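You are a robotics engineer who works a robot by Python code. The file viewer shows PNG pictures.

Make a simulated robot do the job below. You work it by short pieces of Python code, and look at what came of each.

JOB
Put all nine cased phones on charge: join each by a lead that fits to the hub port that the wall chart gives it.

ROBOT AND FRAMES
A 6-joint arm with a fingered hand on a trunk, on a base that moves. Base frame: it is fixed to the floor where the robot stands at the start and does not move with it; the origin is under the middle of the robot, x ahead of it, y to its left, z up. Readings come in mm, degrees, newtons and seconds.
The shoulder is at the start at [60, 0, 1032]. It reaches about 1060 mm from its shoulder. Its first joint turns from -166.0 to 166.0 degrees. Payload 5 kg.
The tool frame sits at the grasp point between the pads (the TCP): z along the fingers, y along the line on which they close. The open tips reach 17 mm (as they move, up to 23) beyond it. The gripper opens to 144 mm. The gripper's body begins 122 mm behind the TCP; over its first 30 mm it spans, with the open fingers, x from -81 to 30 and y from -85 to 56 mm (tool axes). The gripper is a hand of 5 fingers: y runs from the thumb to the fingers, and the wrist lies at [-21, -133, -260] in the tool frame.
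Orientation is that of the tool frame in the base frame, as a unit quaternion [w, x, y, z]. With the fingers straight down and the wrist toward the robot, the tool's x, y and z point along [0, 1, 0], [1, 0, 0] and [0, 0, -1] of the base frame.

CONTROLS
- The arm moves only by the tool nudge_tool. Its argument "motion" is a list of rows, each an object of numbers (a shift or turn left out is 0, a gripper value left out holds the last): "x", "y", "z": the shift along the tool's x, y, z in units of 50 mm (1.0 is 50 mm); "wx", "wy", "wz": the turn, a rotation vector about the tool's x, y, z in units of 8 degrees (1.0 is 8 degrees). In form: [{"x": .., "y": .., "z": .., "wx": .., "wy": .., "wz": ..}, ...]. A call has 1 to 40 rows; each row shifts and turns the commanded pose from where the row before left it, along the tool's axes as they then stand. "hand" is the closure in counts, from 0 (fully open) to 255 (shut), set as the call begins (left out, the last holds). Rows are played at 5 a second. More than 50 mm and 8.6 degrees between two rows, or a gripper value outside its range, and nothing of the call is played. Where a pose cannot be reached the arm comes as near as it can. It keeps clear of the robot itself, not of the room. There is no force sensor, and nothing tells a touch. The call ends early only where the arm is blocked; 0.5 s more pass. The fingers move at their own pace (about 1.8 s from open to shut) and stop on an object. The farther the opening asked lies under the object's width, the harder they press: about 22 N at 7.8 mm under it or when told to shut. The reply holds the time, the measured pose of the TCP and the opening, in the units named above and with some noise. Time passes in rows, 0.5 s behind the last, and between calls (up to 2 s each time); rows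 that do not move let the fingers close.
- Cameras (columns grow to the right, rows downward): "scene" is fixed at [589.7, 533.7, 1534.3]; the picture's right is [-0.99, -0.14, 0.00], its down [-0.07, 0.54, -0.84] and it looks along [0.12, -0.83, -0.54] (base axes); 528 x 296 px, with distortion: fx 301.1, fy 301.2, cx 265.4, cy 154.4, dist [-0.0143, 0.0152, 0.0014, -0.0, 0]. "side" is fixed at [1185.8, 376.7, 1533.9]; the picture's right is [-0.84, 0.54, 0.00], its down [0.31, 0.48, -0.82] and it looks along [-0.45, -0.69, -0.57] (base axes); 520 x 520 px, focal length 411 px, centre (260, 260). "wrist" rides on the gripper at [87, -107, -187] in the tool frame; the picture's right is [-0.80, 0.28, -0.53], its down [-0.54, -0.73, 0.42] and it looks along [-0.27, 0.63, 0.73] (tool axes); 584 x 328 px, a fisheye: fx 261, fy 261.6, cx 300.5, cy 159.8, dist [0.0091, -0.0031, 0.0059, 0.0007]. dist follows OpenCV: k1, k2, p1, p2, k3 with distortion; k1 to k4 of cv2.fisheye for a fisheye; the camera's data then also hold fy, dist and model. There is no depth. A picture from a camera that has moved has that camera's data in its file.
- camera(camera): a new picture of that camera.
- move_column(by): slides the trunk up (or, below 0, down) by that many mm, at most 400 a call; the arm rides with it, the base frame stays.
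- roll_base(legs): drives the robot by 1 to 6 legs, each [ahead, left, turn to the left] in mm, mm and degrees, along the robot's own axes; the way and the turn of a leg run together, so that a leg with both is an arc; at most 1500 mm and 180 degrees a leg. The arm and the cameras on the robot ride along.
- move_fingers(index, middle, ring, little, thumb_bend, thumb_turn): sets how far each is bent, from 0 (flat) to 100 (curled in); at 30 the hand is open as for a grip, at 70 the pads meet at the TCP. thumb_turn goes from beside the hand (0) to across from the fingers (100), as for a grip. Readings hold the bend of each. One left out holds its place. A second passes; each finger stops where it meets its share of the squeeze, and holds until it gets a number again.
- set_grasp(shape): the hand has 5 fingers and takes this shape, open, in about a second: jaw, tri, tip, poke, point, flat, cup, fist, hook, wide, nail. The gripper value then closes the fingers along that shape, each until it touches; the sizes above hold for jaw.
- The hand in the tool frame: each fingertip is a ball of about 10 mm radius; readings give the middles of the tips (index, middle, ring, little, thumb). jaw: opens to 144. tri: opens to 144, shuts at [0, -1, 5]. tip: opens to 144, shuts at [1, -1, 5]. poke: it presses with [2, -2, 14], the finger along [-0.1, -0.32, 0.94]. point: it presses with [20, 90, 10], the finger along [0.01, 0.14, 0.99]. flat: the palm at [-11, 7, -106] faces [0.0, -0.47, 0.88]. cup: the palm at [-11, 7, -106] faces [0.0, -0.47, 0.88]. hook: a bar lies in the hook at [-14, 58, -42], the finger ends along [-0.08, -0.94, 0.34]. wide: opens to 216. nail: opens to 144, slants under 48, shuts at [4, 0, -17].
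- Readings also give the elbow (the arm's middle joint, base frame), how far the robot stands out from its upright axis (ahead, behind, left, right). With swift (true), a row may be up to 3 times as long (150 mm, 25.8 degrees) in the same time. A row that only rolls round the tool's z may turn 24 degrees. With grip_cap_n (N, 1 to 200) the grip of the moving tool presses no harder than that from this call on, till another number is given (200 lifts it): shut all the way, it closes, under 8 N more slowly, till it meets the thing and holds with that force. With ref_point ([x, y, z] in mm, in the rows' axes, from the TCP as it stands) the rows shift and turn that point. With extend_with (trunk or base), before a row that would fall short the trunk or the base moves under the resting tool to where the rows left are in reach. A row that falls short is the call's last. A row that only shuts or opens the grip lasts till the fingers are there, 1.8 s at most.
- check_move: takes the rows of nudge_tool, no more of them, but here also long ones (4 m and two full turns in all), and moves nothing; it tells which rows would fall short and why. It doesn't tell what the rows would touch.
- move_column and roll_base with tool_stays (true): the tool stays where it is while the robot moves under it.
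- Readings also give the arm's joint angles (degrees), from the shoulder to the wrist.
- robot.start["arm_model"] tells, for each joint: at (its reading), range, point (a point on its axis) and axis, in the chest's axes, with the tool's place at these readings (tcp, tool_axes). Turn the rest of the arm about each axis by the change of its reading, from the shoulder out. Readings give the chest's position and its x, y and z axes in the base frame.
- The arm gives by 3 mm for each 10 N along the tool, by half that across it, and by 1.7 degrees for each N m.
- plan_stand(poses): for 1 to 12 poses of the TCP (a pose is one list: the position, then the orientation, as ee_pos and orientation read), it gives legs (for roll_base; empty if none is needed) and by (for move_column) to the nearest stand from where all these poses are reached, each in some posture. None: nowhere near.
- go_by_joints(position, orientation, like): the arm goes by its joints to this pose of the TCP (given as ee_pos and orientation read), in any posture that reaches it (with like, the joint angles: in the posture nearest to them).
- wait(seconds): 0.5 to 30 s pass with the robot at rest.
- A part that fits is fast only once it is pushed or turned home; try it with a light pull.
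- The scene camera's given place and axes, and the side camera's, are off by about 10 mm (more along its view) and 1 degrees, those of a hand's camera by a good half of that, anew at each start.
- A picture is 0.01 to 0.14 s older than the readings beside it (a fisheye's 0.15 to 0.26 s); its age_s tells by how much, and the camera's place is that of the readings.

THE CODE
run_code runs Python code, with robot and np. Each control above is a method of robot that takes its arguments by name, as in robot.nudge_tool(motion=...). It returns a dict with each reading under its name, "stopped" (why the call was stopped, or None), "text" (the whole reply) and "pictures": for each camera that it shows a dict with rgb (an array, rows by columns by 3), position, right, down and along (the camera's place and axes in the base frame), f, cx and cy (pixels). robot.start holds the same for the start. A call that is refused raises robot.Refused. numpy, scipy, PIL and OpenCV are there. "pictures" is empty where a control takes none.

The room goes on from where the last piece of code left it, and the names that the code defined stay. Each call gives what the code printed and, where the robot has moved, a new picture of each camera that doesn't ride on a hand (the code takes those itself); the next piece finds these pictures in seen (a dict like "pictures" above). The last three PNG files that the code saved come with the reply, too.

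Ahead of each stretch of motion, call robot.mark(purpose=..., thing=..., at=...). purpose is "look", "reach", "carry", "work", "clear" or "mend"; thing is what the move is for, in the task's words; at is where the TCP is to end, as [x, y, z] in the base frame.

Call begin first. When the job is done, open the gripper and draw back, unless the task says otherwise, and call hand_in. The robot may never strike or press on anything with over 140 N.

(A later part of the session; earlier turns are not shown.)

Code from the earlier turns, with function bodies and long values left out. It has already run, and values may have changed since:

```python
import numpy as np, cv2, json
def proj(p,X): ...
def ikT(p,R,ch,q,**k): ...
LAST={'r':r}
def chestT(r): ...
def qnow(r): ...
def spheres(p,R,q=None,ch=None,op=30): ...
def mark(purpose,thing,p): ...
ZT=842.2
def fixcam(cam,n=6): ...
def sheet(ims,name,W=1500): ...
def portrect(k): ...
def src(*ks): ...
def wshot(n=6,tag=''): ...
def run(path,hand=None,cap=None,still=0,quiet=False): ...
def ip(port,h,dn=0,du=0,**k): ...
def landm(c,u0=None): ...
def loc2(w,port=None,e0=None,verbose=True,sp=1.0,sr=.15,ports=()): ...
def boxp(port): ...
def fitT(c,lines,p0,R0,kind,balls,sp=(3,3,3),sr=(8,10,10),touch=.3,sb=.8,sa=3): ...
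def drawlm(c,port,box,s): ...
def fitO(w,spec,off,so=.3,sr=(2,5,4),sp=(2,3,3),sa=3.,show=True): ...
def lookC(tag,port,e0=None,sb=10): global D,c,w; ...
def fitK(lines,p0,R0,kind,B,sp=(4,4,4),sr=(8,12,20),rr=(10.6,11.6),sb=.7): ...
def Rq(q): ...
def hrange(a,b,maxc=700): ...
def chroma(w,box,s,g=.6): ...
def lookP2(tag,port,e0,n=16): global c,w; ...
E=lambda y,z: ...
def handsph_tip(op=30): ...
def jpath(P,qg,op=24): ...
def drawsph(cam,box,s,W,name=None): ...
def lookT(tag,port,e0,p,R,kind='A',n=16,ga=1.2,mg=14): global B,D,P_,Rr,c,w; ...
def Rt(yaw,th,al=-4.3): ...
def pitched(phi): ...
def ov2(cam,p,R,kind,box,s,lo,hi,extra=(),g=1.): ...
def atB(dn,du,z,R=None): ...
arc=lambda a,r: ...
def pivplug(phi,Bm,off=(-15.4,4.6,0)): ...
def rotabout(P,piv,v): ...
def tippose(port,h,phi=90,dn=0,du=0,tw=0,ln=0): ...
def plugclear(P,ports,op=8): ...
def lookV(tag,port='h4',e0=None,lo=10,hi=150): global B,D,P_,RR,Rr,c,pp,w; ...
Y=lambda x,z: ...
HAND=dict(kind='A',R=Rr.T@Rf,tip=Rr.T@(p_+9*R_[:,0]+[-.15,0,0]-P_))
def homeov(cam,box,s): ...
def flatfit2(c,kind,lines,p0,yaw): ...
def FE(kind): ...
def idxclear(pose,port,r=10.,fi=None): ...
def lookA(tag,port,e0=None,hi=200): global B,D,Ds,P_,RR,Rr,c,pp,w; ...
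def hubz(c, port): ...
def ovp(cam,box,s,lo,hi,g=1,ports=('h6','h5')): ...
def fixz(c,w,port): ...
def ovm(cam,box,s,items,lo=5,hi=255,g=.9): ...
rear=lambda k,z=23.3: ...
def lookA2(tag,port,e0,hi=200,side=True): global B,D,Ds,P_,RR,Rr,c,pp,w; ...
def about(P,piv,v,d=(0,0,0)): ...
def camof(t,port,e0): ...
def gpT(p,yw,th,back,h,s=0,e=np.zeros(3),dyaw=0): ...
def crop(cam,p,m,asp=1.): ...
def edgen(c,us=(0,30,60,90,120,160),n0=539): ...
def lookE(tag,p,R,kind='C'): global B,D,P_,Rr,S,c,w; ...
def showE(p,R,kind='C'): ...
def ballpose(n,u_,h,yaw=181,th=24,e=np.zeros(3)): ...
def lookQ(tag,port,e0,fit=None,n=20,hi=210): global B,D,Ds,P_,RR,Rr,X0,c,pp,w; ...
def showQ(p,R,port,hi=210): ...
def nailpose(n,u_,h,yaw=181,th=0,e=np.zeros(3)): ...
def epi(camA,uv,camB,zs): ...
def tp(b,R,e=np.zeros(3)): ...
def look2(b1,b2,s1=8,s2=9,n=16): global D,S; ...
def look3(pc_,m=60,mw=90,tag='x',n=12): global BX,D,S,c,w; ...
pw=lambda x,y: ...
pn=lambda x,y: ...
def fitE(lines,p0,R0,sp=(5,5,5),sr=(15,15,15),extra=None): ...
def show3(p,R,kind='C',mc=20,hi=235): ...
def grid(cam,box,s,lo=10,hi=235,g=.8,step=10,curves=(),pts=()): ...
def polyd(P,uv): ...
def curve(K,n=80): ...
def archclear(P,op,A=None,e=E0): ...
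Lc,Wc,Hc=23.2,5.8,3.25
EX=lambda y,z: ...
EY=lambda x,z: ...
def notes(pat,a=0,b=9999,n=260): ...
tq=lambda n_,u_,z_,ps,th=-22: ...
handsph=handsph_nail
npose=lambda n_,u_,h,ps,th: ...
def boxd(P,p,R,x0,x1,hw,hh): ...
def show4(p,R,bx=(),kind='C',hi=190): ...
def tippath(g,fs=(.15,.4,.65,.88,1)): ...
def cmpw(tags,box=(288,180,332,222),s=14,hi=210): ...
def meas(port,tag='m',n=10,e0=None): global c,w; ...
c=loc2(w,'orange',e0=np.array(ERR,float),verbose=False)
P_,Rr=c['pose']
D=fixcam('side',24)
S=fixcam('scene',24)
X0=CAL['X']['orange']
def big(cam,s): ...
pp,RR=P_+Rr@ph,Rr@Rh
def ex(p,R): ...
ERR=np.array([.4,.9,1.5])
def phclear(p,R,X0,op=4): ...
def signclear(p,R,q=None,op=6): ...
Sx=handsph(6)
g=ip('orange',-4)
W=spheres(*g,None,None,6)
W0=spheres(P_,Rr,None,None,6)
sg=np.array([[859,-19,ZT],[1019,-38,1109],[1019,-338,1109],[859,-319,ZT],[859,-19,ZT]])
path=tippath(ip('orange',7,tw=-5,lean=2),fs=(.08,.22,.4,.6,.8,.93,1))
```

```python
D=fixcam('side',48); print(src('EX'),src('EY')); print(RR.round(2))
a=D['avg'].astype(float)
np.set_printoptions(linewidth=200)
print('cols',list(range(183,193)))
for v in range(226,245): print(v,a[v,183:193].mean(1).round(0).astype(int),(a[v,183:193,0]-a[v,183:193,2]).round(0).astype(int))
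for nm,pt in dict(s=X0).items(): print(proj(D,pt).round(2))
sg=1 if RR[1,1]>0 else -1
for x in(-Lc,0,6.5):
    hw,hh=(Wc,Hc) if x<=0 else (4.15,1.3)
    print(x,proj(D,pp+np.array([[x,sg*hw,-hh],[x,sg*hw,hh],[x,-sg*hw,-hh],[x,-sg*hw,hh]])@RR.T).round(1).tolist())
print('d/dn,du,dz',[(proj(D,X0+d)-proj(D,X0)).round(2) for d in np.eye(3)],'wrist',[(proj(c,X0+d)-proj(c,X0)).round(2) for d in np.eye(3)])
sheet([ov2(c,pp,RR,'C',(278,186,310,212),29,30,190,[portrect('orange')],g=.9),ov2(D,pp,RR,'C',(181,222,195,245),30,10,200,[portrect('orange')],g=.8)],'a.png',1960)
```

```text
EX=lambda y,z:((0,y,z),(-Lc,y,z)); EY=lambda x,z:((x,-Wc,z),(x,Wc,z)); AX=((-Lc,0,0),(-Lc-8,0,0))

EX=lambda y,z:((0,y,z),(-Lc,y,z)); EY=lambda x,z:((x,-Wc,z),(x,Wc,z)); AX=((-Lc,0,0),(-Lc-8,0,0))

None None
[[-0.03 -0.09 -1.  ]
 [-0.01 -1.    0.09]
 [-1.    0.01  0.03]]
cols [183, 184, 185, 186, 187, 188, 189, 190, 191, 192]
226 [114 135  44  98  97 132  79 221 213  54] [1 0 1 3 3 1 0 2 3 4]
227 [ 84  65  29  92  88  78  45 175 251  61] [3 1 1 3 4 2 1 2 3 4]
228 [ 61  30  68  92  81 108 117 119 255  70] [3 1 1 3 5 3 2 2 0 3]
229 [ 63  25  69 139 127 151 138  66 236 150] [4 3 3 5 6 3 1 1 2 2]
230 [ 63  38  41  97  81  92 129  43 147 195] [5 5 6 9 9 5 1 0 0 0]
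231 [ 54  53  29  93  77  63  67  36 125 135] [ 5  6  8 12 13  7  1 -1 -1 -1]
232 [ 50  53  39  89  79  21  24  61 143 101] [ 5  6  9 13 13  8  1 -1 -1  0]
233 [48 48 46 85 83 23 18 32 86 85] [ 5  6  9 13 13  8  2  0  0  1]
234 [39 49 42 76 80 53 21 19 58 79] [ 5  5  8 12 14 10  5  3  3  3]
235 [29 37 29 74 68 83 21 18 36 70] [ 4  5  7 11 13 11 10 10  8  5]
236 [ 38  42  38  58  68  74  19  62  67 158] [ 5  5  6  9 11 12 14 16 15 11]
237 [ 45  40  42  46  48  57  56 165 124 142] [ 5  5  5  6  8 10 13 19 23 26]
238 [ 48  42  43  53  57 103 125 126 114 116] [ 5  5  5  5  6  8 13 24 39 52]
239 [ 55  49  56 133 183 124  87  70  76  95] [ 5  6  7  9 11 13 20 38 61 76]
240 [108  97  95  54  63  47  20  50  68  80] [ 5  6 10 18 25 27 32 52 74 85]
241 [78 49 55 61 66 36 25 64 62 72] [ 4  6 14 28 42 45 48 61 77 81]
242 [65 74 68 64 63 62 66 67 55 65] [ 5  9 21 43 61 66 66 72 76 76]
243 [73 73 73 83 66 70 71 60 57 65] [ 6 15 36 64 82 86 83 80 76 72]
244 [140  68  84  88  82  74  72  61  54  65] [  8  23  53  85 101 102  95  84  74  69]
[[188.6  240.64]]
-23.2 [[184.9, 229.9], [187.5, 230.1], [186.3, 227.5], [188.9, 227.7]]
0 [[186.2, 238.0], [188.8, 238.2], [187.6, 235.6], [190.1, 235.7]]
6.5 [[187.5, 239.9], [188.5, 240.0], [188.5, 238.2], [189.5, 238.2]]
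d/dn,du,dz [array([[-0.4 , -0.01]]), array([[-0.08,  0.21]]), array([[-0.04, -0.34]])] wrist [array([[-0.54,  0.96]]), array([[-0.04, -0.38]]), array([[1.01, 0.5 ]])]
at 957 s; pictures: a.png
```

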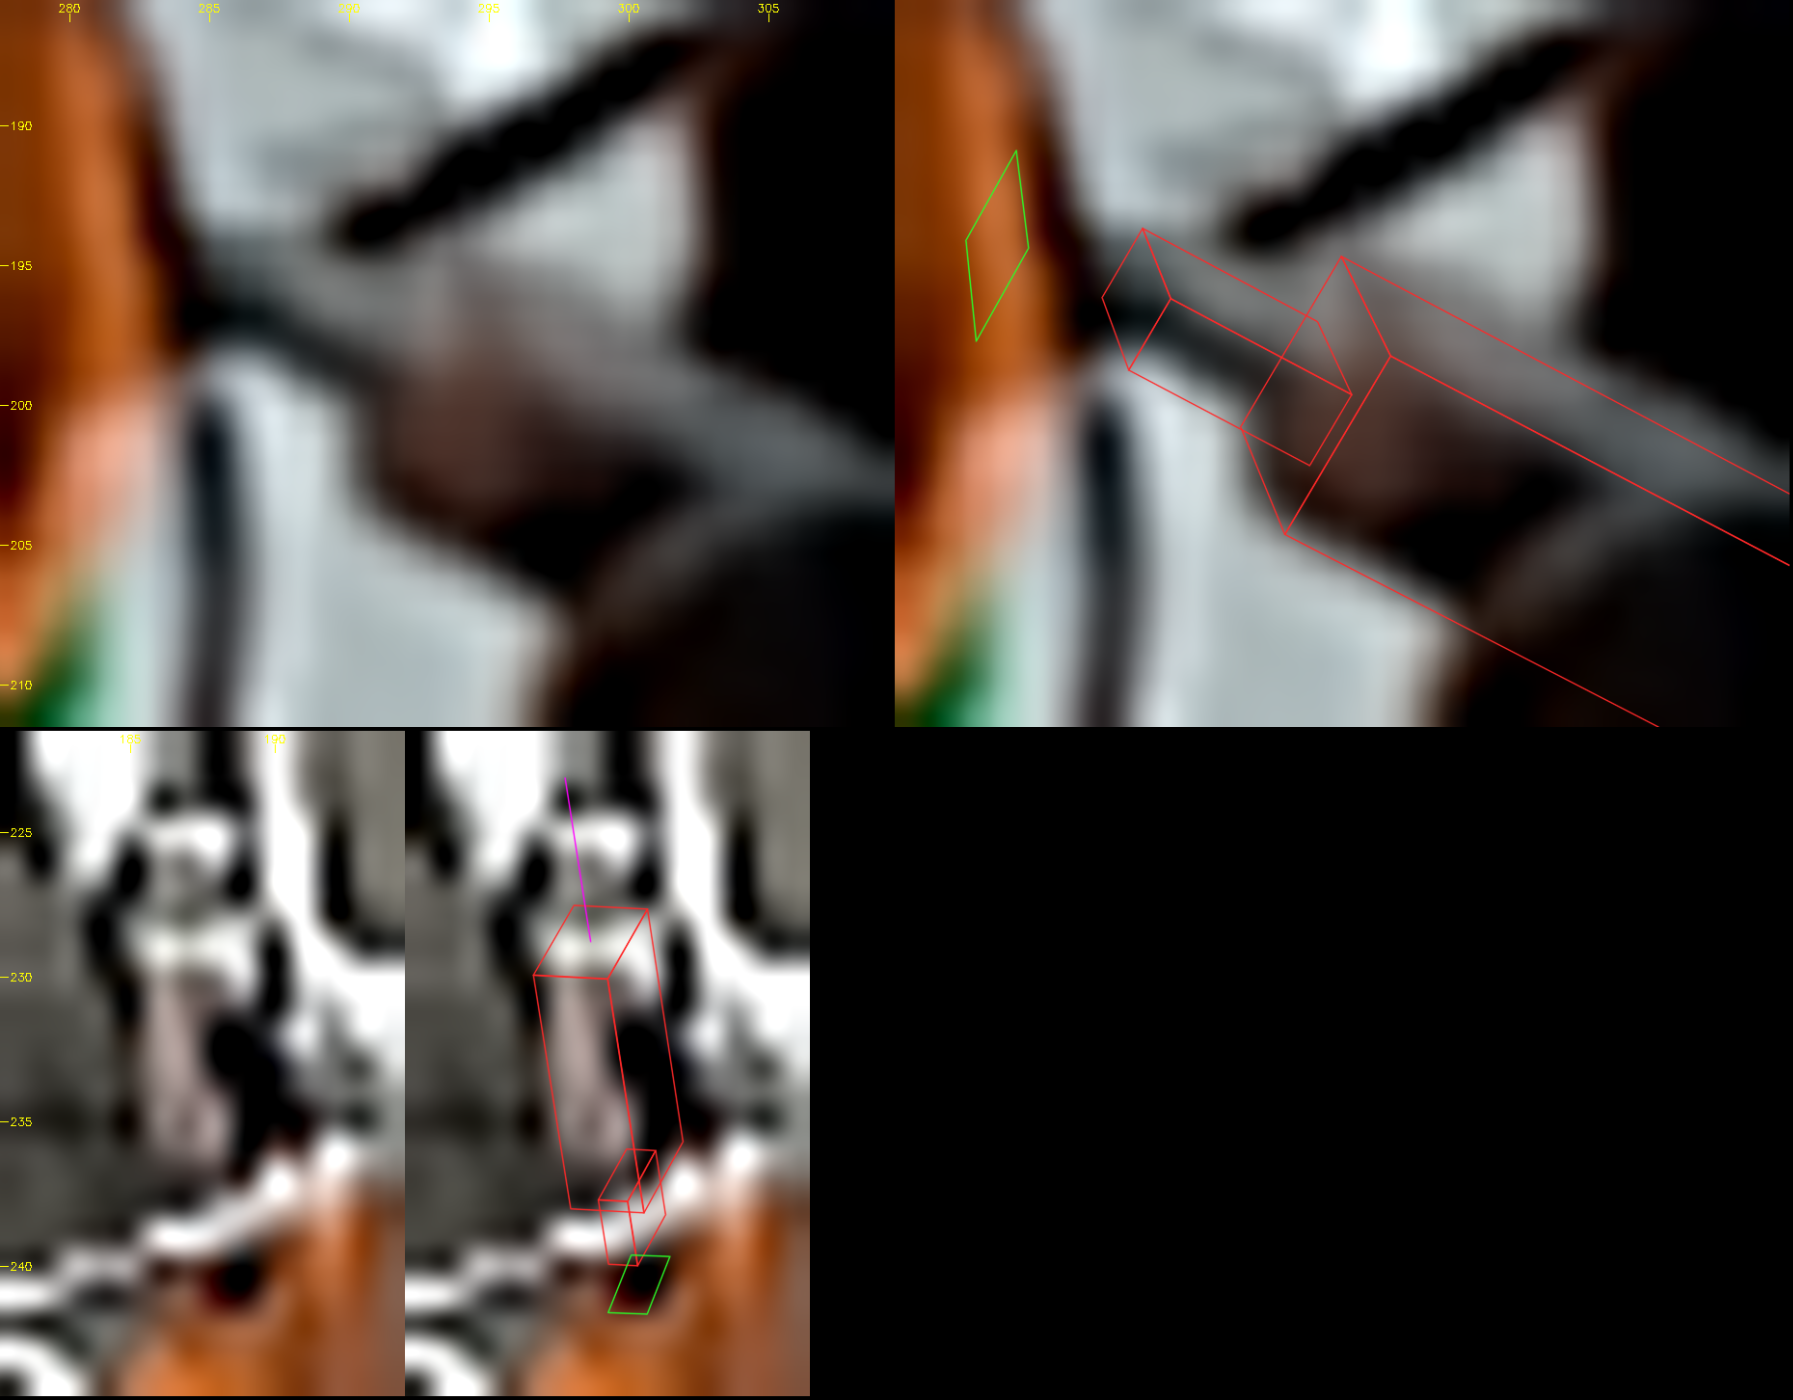

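```python
ERR=np.array([0.,1.2,-.6]); los=(X0-c['position']); los[2]=0; los/=np.linalg.norm(los); print(los.round(2))
HAND['tip']=HAND['tip']+Rr.T@(-.7*(X0-c['position'])/np.linalg.norm(X0-c['position']))
g=ip('orange',2.,du=-1,tw=-2,lean=1,tilt=-7); print(signclear(*g),phclear(*g,X0),signclear(*ip('orange',-4,tw=0,lean=1,tilt=-2)),phclear(*ip('orange',-4,tw=0,lean=1,tilt=-2),X0))
mark('work','phone plug into the orange phone',ip('orange',-6)[0]); run(tippath(g,(.25,.6,.87,1)),still=1,quiet=True); lookQ('p2','orange',ERR)
```

```text
[0.28 0.96 0.  ]
(np.float64(23.0), 76) (np.float64(10.4), 14) (np.float64(3.4), 77) (np.float64(2.9), 14)
p2 err [0.05 0.88 1.17] sd [0.25 0.4  0.23] read [ 1.7 -0.   0.2] w 3.2 [  4.5  12.2 -15. ] [  2.8 -12.7 -18.6] balls [[-13.6, 5.3, 23.4], [2.1, -14.1, 27.5]] pitch 12.1 yaw 46.3
tip-socket [ 0.09 -1.52  3.84] lat -0.43 along -1.46 plug rot [-7.4  1.  -1.7]
at 958 s; pictures: scene, side, a.png
```

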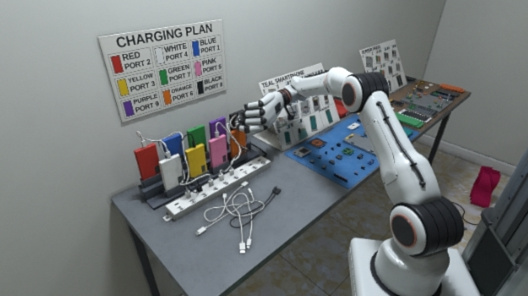

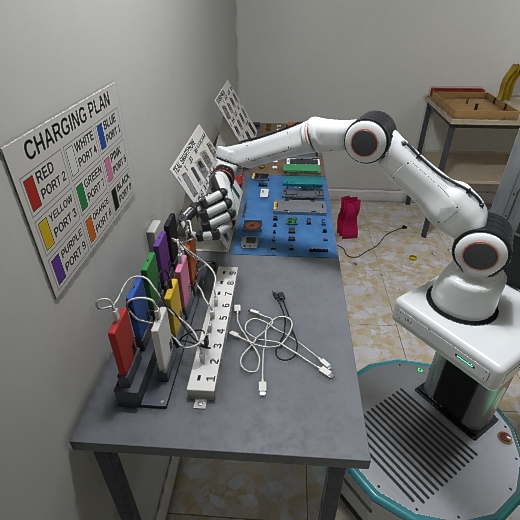

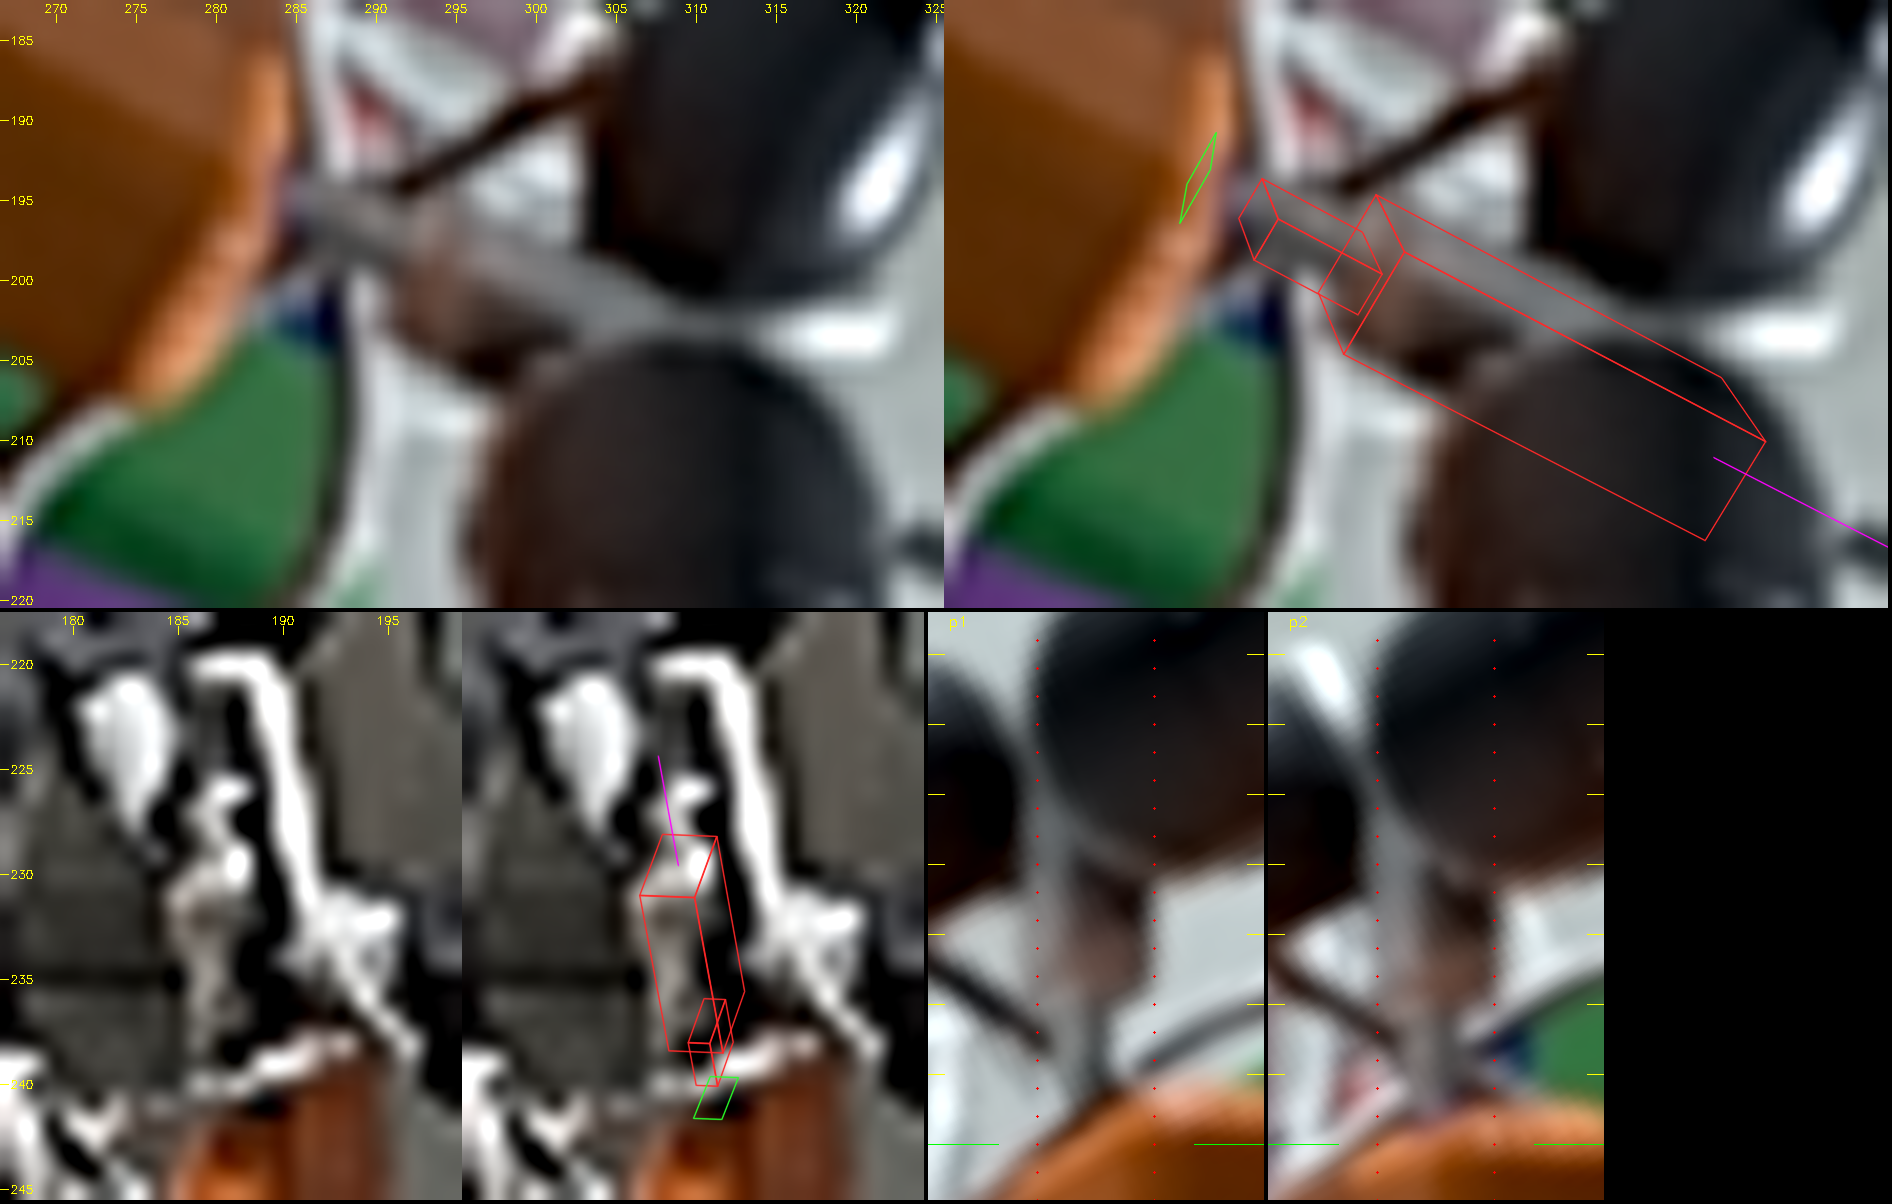

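```python
D=fixcam('side',48); a=D['avg'].astype(float)
print('cols',list(range(182,193)))
for v in range(227,245): print(v,a[v,182:193].mean(1).round(0).astype(int),(a[v,182:193,0]-a[v,182:193,2]).round(0).astype(int))
sg=1 if RR[1,1]>0 else -1
for x in(-Lc,0,6.5):
    hw,hh=(Wc,Hc) if x<=0 else (4.15,1.3)
    print(x,proj(D,pp+np.array([[x,sg*hw,-hh],[x,sg*hw,hh],[x,-sg*hw,-hh],[x,-sg*hw,hh]])@RR.T).round(1).tolist())
w=wshot(24,'p2b'); c2=loc2(w,'orange',e0=np.array([.8,.8,.5]),sp=2.)
lm=landm(c2,'orange'); print(list(lm))
sheet([grid(c2,(150,80,330,260),7,step=20,curves=[np.linspace(a_,b_,12) for a_,b_,_,_ in lm.values()])]+cmpw(['p1','p2b'],(280,185,322,215),15),'a.png',1960)
```

```text
cols [182, 183, 184, 185, 186, 187, 188, 189, 190, 191, 192]
227 [ 89 137  45  61 131 141  58  56 229 186  73] [2 0 0 2 3 1 0 0 2 3 6]
228 [ 53  85  43  48  98 152  67  39 192 221  72] [3 1 1 3 5 3 1 1 2 3 5]
229 [ 54  49  71  47  92 141 241  64 150 249  77] [4 2 2 4 5 4 2 1 1 2 4]
230 [ 58  50  40  75 144 164 212  51  95 247  97] [4 3 4 7 7 5 3 1 1 1 2]
231 [ 48  49  50 124 121 117 103  50  63 223 166] [ 5  5  7 10 10  7  3  1  1  1  0]
232 [ 47  43  42  94  79  80  74  52  43 153 197] [ 5  6  8 12 12  9  4  1  1  1  0]
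233 [ 43  42  41  84  88  80  45  33  53 142 182] [ 5  6  8 11 12  9  5  1  0  1  1]
234 [ 40  43  42  58 100  82  23  26  80 126 124] [ 5  5  7  9 10  9  5  1  0  2  3]
235 [ 30  29  33  29 100  89  27  22  30  70  84] [4 5 6 8 9 8 5 3 2 4 5]
236 [ 47  43  52  47 102  67  53  23  19  38  60] [5 5 6 7 9 8 6 5 5 7 8]
237 [52 49 55 50 84 75 57 28 17 45 50] [ 5  5  6  7  8  8  7  7  9 12 13]
238 [ 62  57  56  52  85  44  34  49  68 123 106] [ 6  6  6  7  8  8  7  8 11 16 20]
239 [ 63  61  52  53  69  55  52 152 213 146  84] [ 6  6  6  6  7  8  8  9 14 22 30]
240 [ 71  67  58  65 120 107 131  94  81  69  59] [ 7  7  6  7  9 11 12 16 25 38 47]
241 [123  81  97  84  79  73  54  23  34  61  58] [ 9 10 11 12 17 23 26 31 43 56 61]
242 [129  80  72  73  80  60  50  45  42  61  60] [12 14 17 24 35 45 48 51 60 67 66]
243 [79 76 78 80 84 48 49 47 43 61 60] [10 13 20 37 58 68 69 68 69 69 66]
244 [119  81  71  90  82  63  56  59  46  60  62] [ 6 10 24 52 80 90 87 81 74 68 64]
-23.2 [[185.0, 231.0], [187.6, 231.1], [186.0, 228.1], [188.6, 228.2]]
0 [[186.4, 238.4], [188.9, 238.5], [187.4, 235.5], [190.0, 235.6]]
6.5 [[187.7, 240.0], [188.7, 240.1], [188.4, 237.9], [189.4, 238.0]]
loc-cmd [0.15 0.97 1.31] [-0.45  0.07  0.32] read-cmd [ 1.19 -0.39  0.01] sd [0.26 0.44 0.28] {'purpleL0': -0.3, 'purpleL1': -0.5, 'blackL0': -0.8, 'blackL1': 1.0, 'blackR0': -0.3, 'blackR1': -0.0, 'blackT': 0.2, 'whiteL1': -0.3, 'whiteT': 0.5, 'yellowL0': -0.0, 'yellowL1': 0.0, 'yellowT': -0.4, 'pinkL0': -0.1, 'pinkL1': -0.1, 'pinkT': -0.4, 'orangeL0': -0.2, 'orangeL1': -0.2, 'orangeR0': 0.1, 'orangeR1': -0.3, 'h2bF': 0.5, 'h2bN': -0.6, 'h3bN': -0.2, 'h4bN': 0.0, 'h5bF': 0.8, 'h6bF': 0.2, 'h6bN': 0.3, 'hub100': -0.4, 'hub180': 0.1, 'hub260': 0.3, 'hub340': 0.2, 'hub420': -0.0} {}
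['redL0', 'redL1', 'redR0', 'redR1', 'redT', 'blueL0', 'blueL1', 'blueR0', 'blueR1', 'blueT', 'greenL0', 'greenL1', 'greenR0', 'greenR1', 'greenT', 'purpleL0', 'purpleL1', 'purpleR0', 'purpleR1', 'purpleT', 'blackL0', 'blackL1', 'blackR0', 'blackR1', 'blackT', 'whiteL0', 'whiteL1', 'whiteR0', 'whiteR1', 'whiteT', 'yellowL0', 'yellowL1', 'yellowR0', 'yellowR1', 'yellowT', 'pinkL0', 'pinkL1', 'pinkR0', 'pinkR1', 'pinkT', 'orangeL0', 'orangeL1', 'orangeR0', 'orangeR1', 'orangeT', 'h2bF', 'h2bN', 'h3bF', 'h3bN', 'h4bF', 'h4bN', 'h5bF', 'h5bN', 'h6bF', 'h6bN', 'hub100', 'hub180', 'hub260', 'hub340', 'hub420']
at 958 s; pictures: a.png
```

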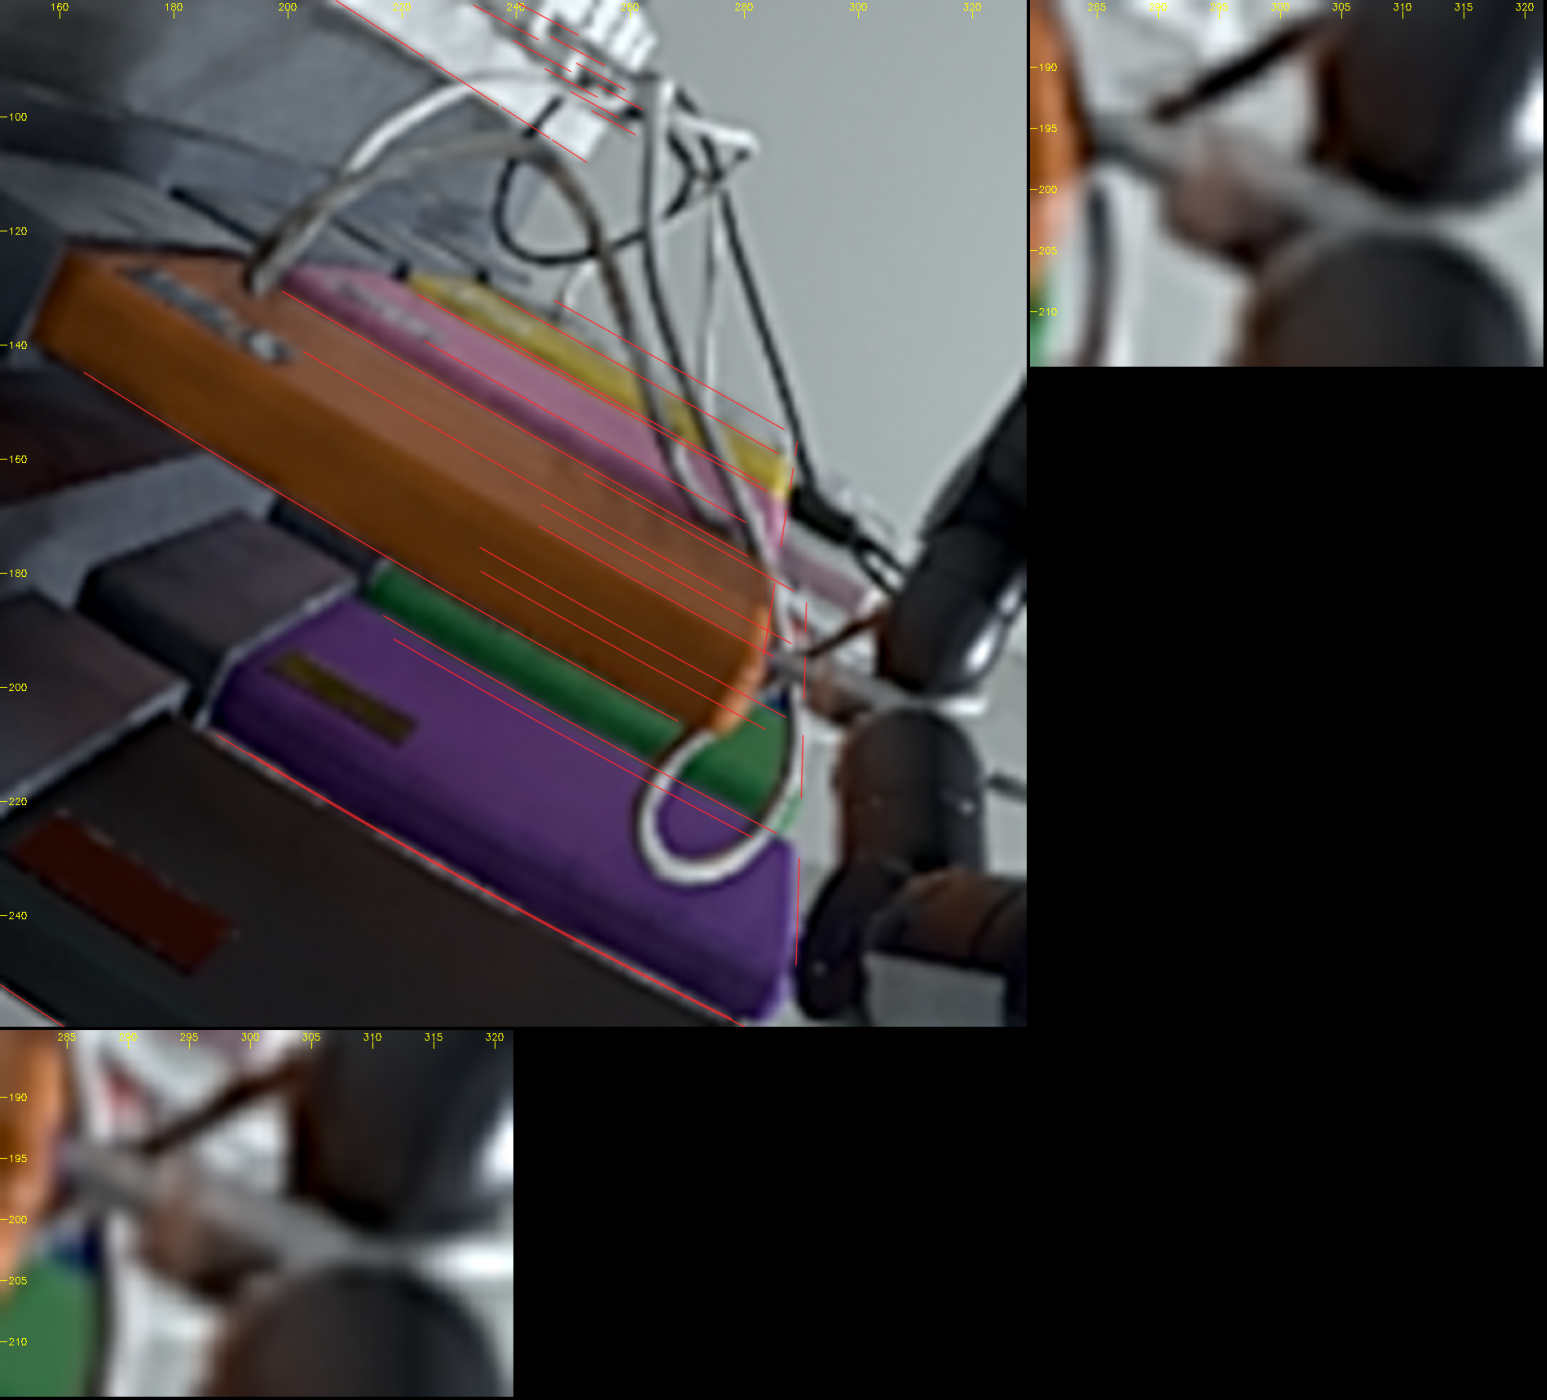

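```python
ERR=np.array([.1,.9,1.2]); lat=np.array([-los[1],los[0],0]); HAND['tip']=HAND['tip']+Rr.T@(.35*lat+[0,0,.4])
def lp(h,al,la=0,port='orange',**k):
    d=los*al+lat*la; return ip(port,h,dn=d[0],du=d[1],**k)
seq=[(2.4,-1.4,-2),(1.,-1.4,-2),(.2,-1.4,-2),(-.4,-1.3,1),(-.8,-1.1,-4),(-1.1,-.9,0),(-1.4,-.7,-2)]
run([lp(h,al,tw=tw,lean=1,tilt=-7) for h,al,tw in seq],still=1,quiet=True); lookQ('p3','orange',ERR)
sheet(cmpw(['p2b','p3'],(280,185,322,215),20),'b.png',1960)
```

```text
p3 err [-0.09  0.75  3.14] sd [0.23 0.39 0.24] read [ 0.9 -0.1  1.1] w 3.2 [  4.6  11.7 -15.4] [  3.2 -13.  -18.4] balls [[-13.6, 5.0, 19.9], [2.4, -13.8, 23.4]] pitch 12.2 yaw 46.5
tip-socket [-0.36 -1.02  0.62] lat 0.13 along -1.07 plug rot [-7.4  1.2 -1.4]
at 960 s; pictures: scene, side, a.png, b.png
```

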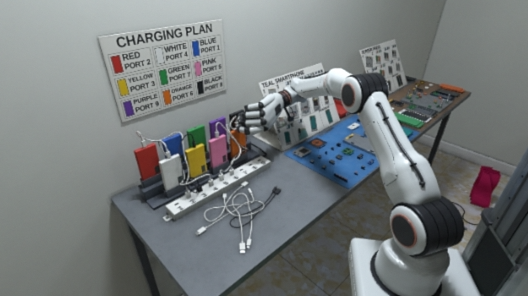

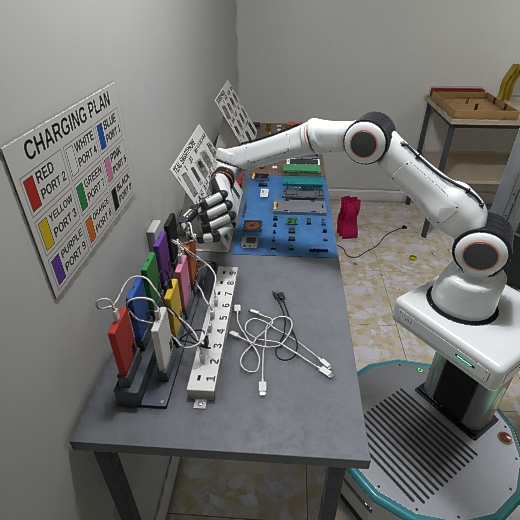

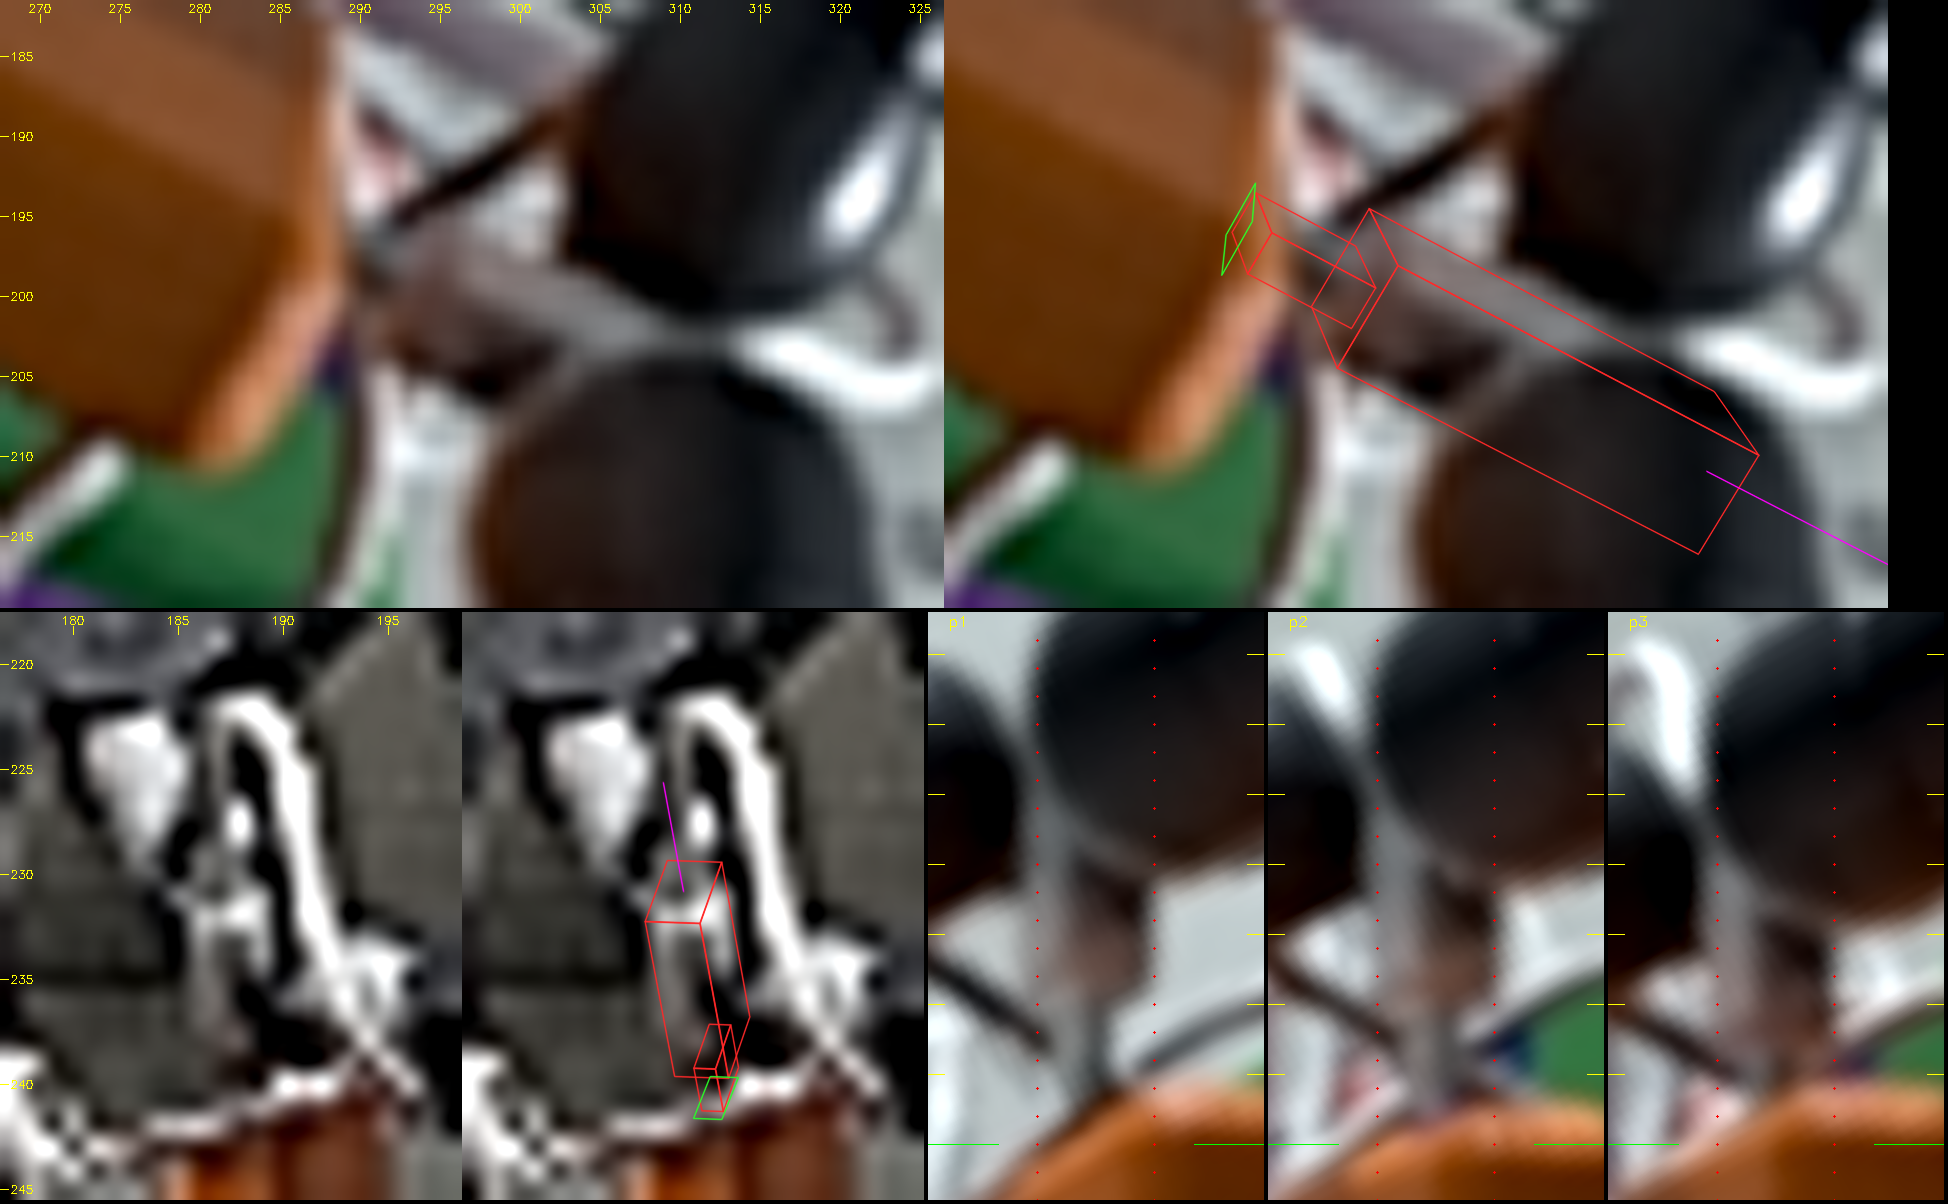

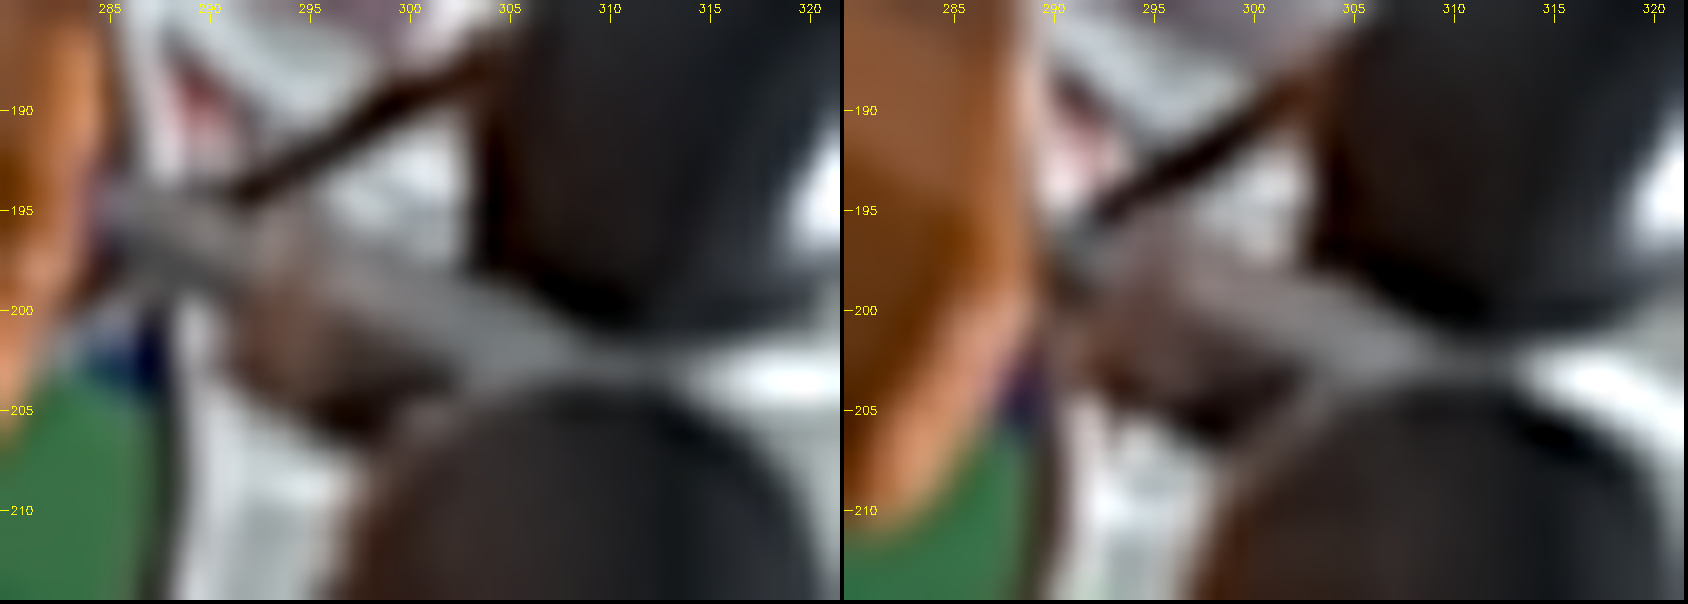

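```python
HAND['tip']=HAND['tip']+Rr.T@np.array([0,0,.3])
seq=[(.2,-.9,-2),(1.4,-1.3,-2),(1.6,-2.4,-2),(1.3,-3.0,-2),(.4,-3.0,-2),(-.3,-3.0,0),(-.7,-2.9,-3),(-.9,-2.8,-2)]
run([lp(h,al,tw=tw,lean=1,tilt=-7) for h,al,tw in seq],still=1,quiet=True); lookQ('p4','orange',ERR+[0,0,1])
sheet(cmpw(['p2b','p3','p4'],(280,185,322,215),15),'b.png',1960)
```

```text
p4 err [0.69 0.66 2.83] sd [0.25 0.4  0.31] read [ 0.3 -1.1  0.1] w 2.7 [  4.6  11.7 -15.4] [  3.2 -13.  -18.4] balls [[-13.4, 3.0, 19.7], [2.4, -15.9, 23.3]] pitch 12.1 yaw 46.1
tip-socket [-0.18 -3.09  0.79] lat -0.51 along -3.06 plug rot [-7.4  1.  -1.8]
at 962 s; pictures: scene, side, a.png, b.png
```

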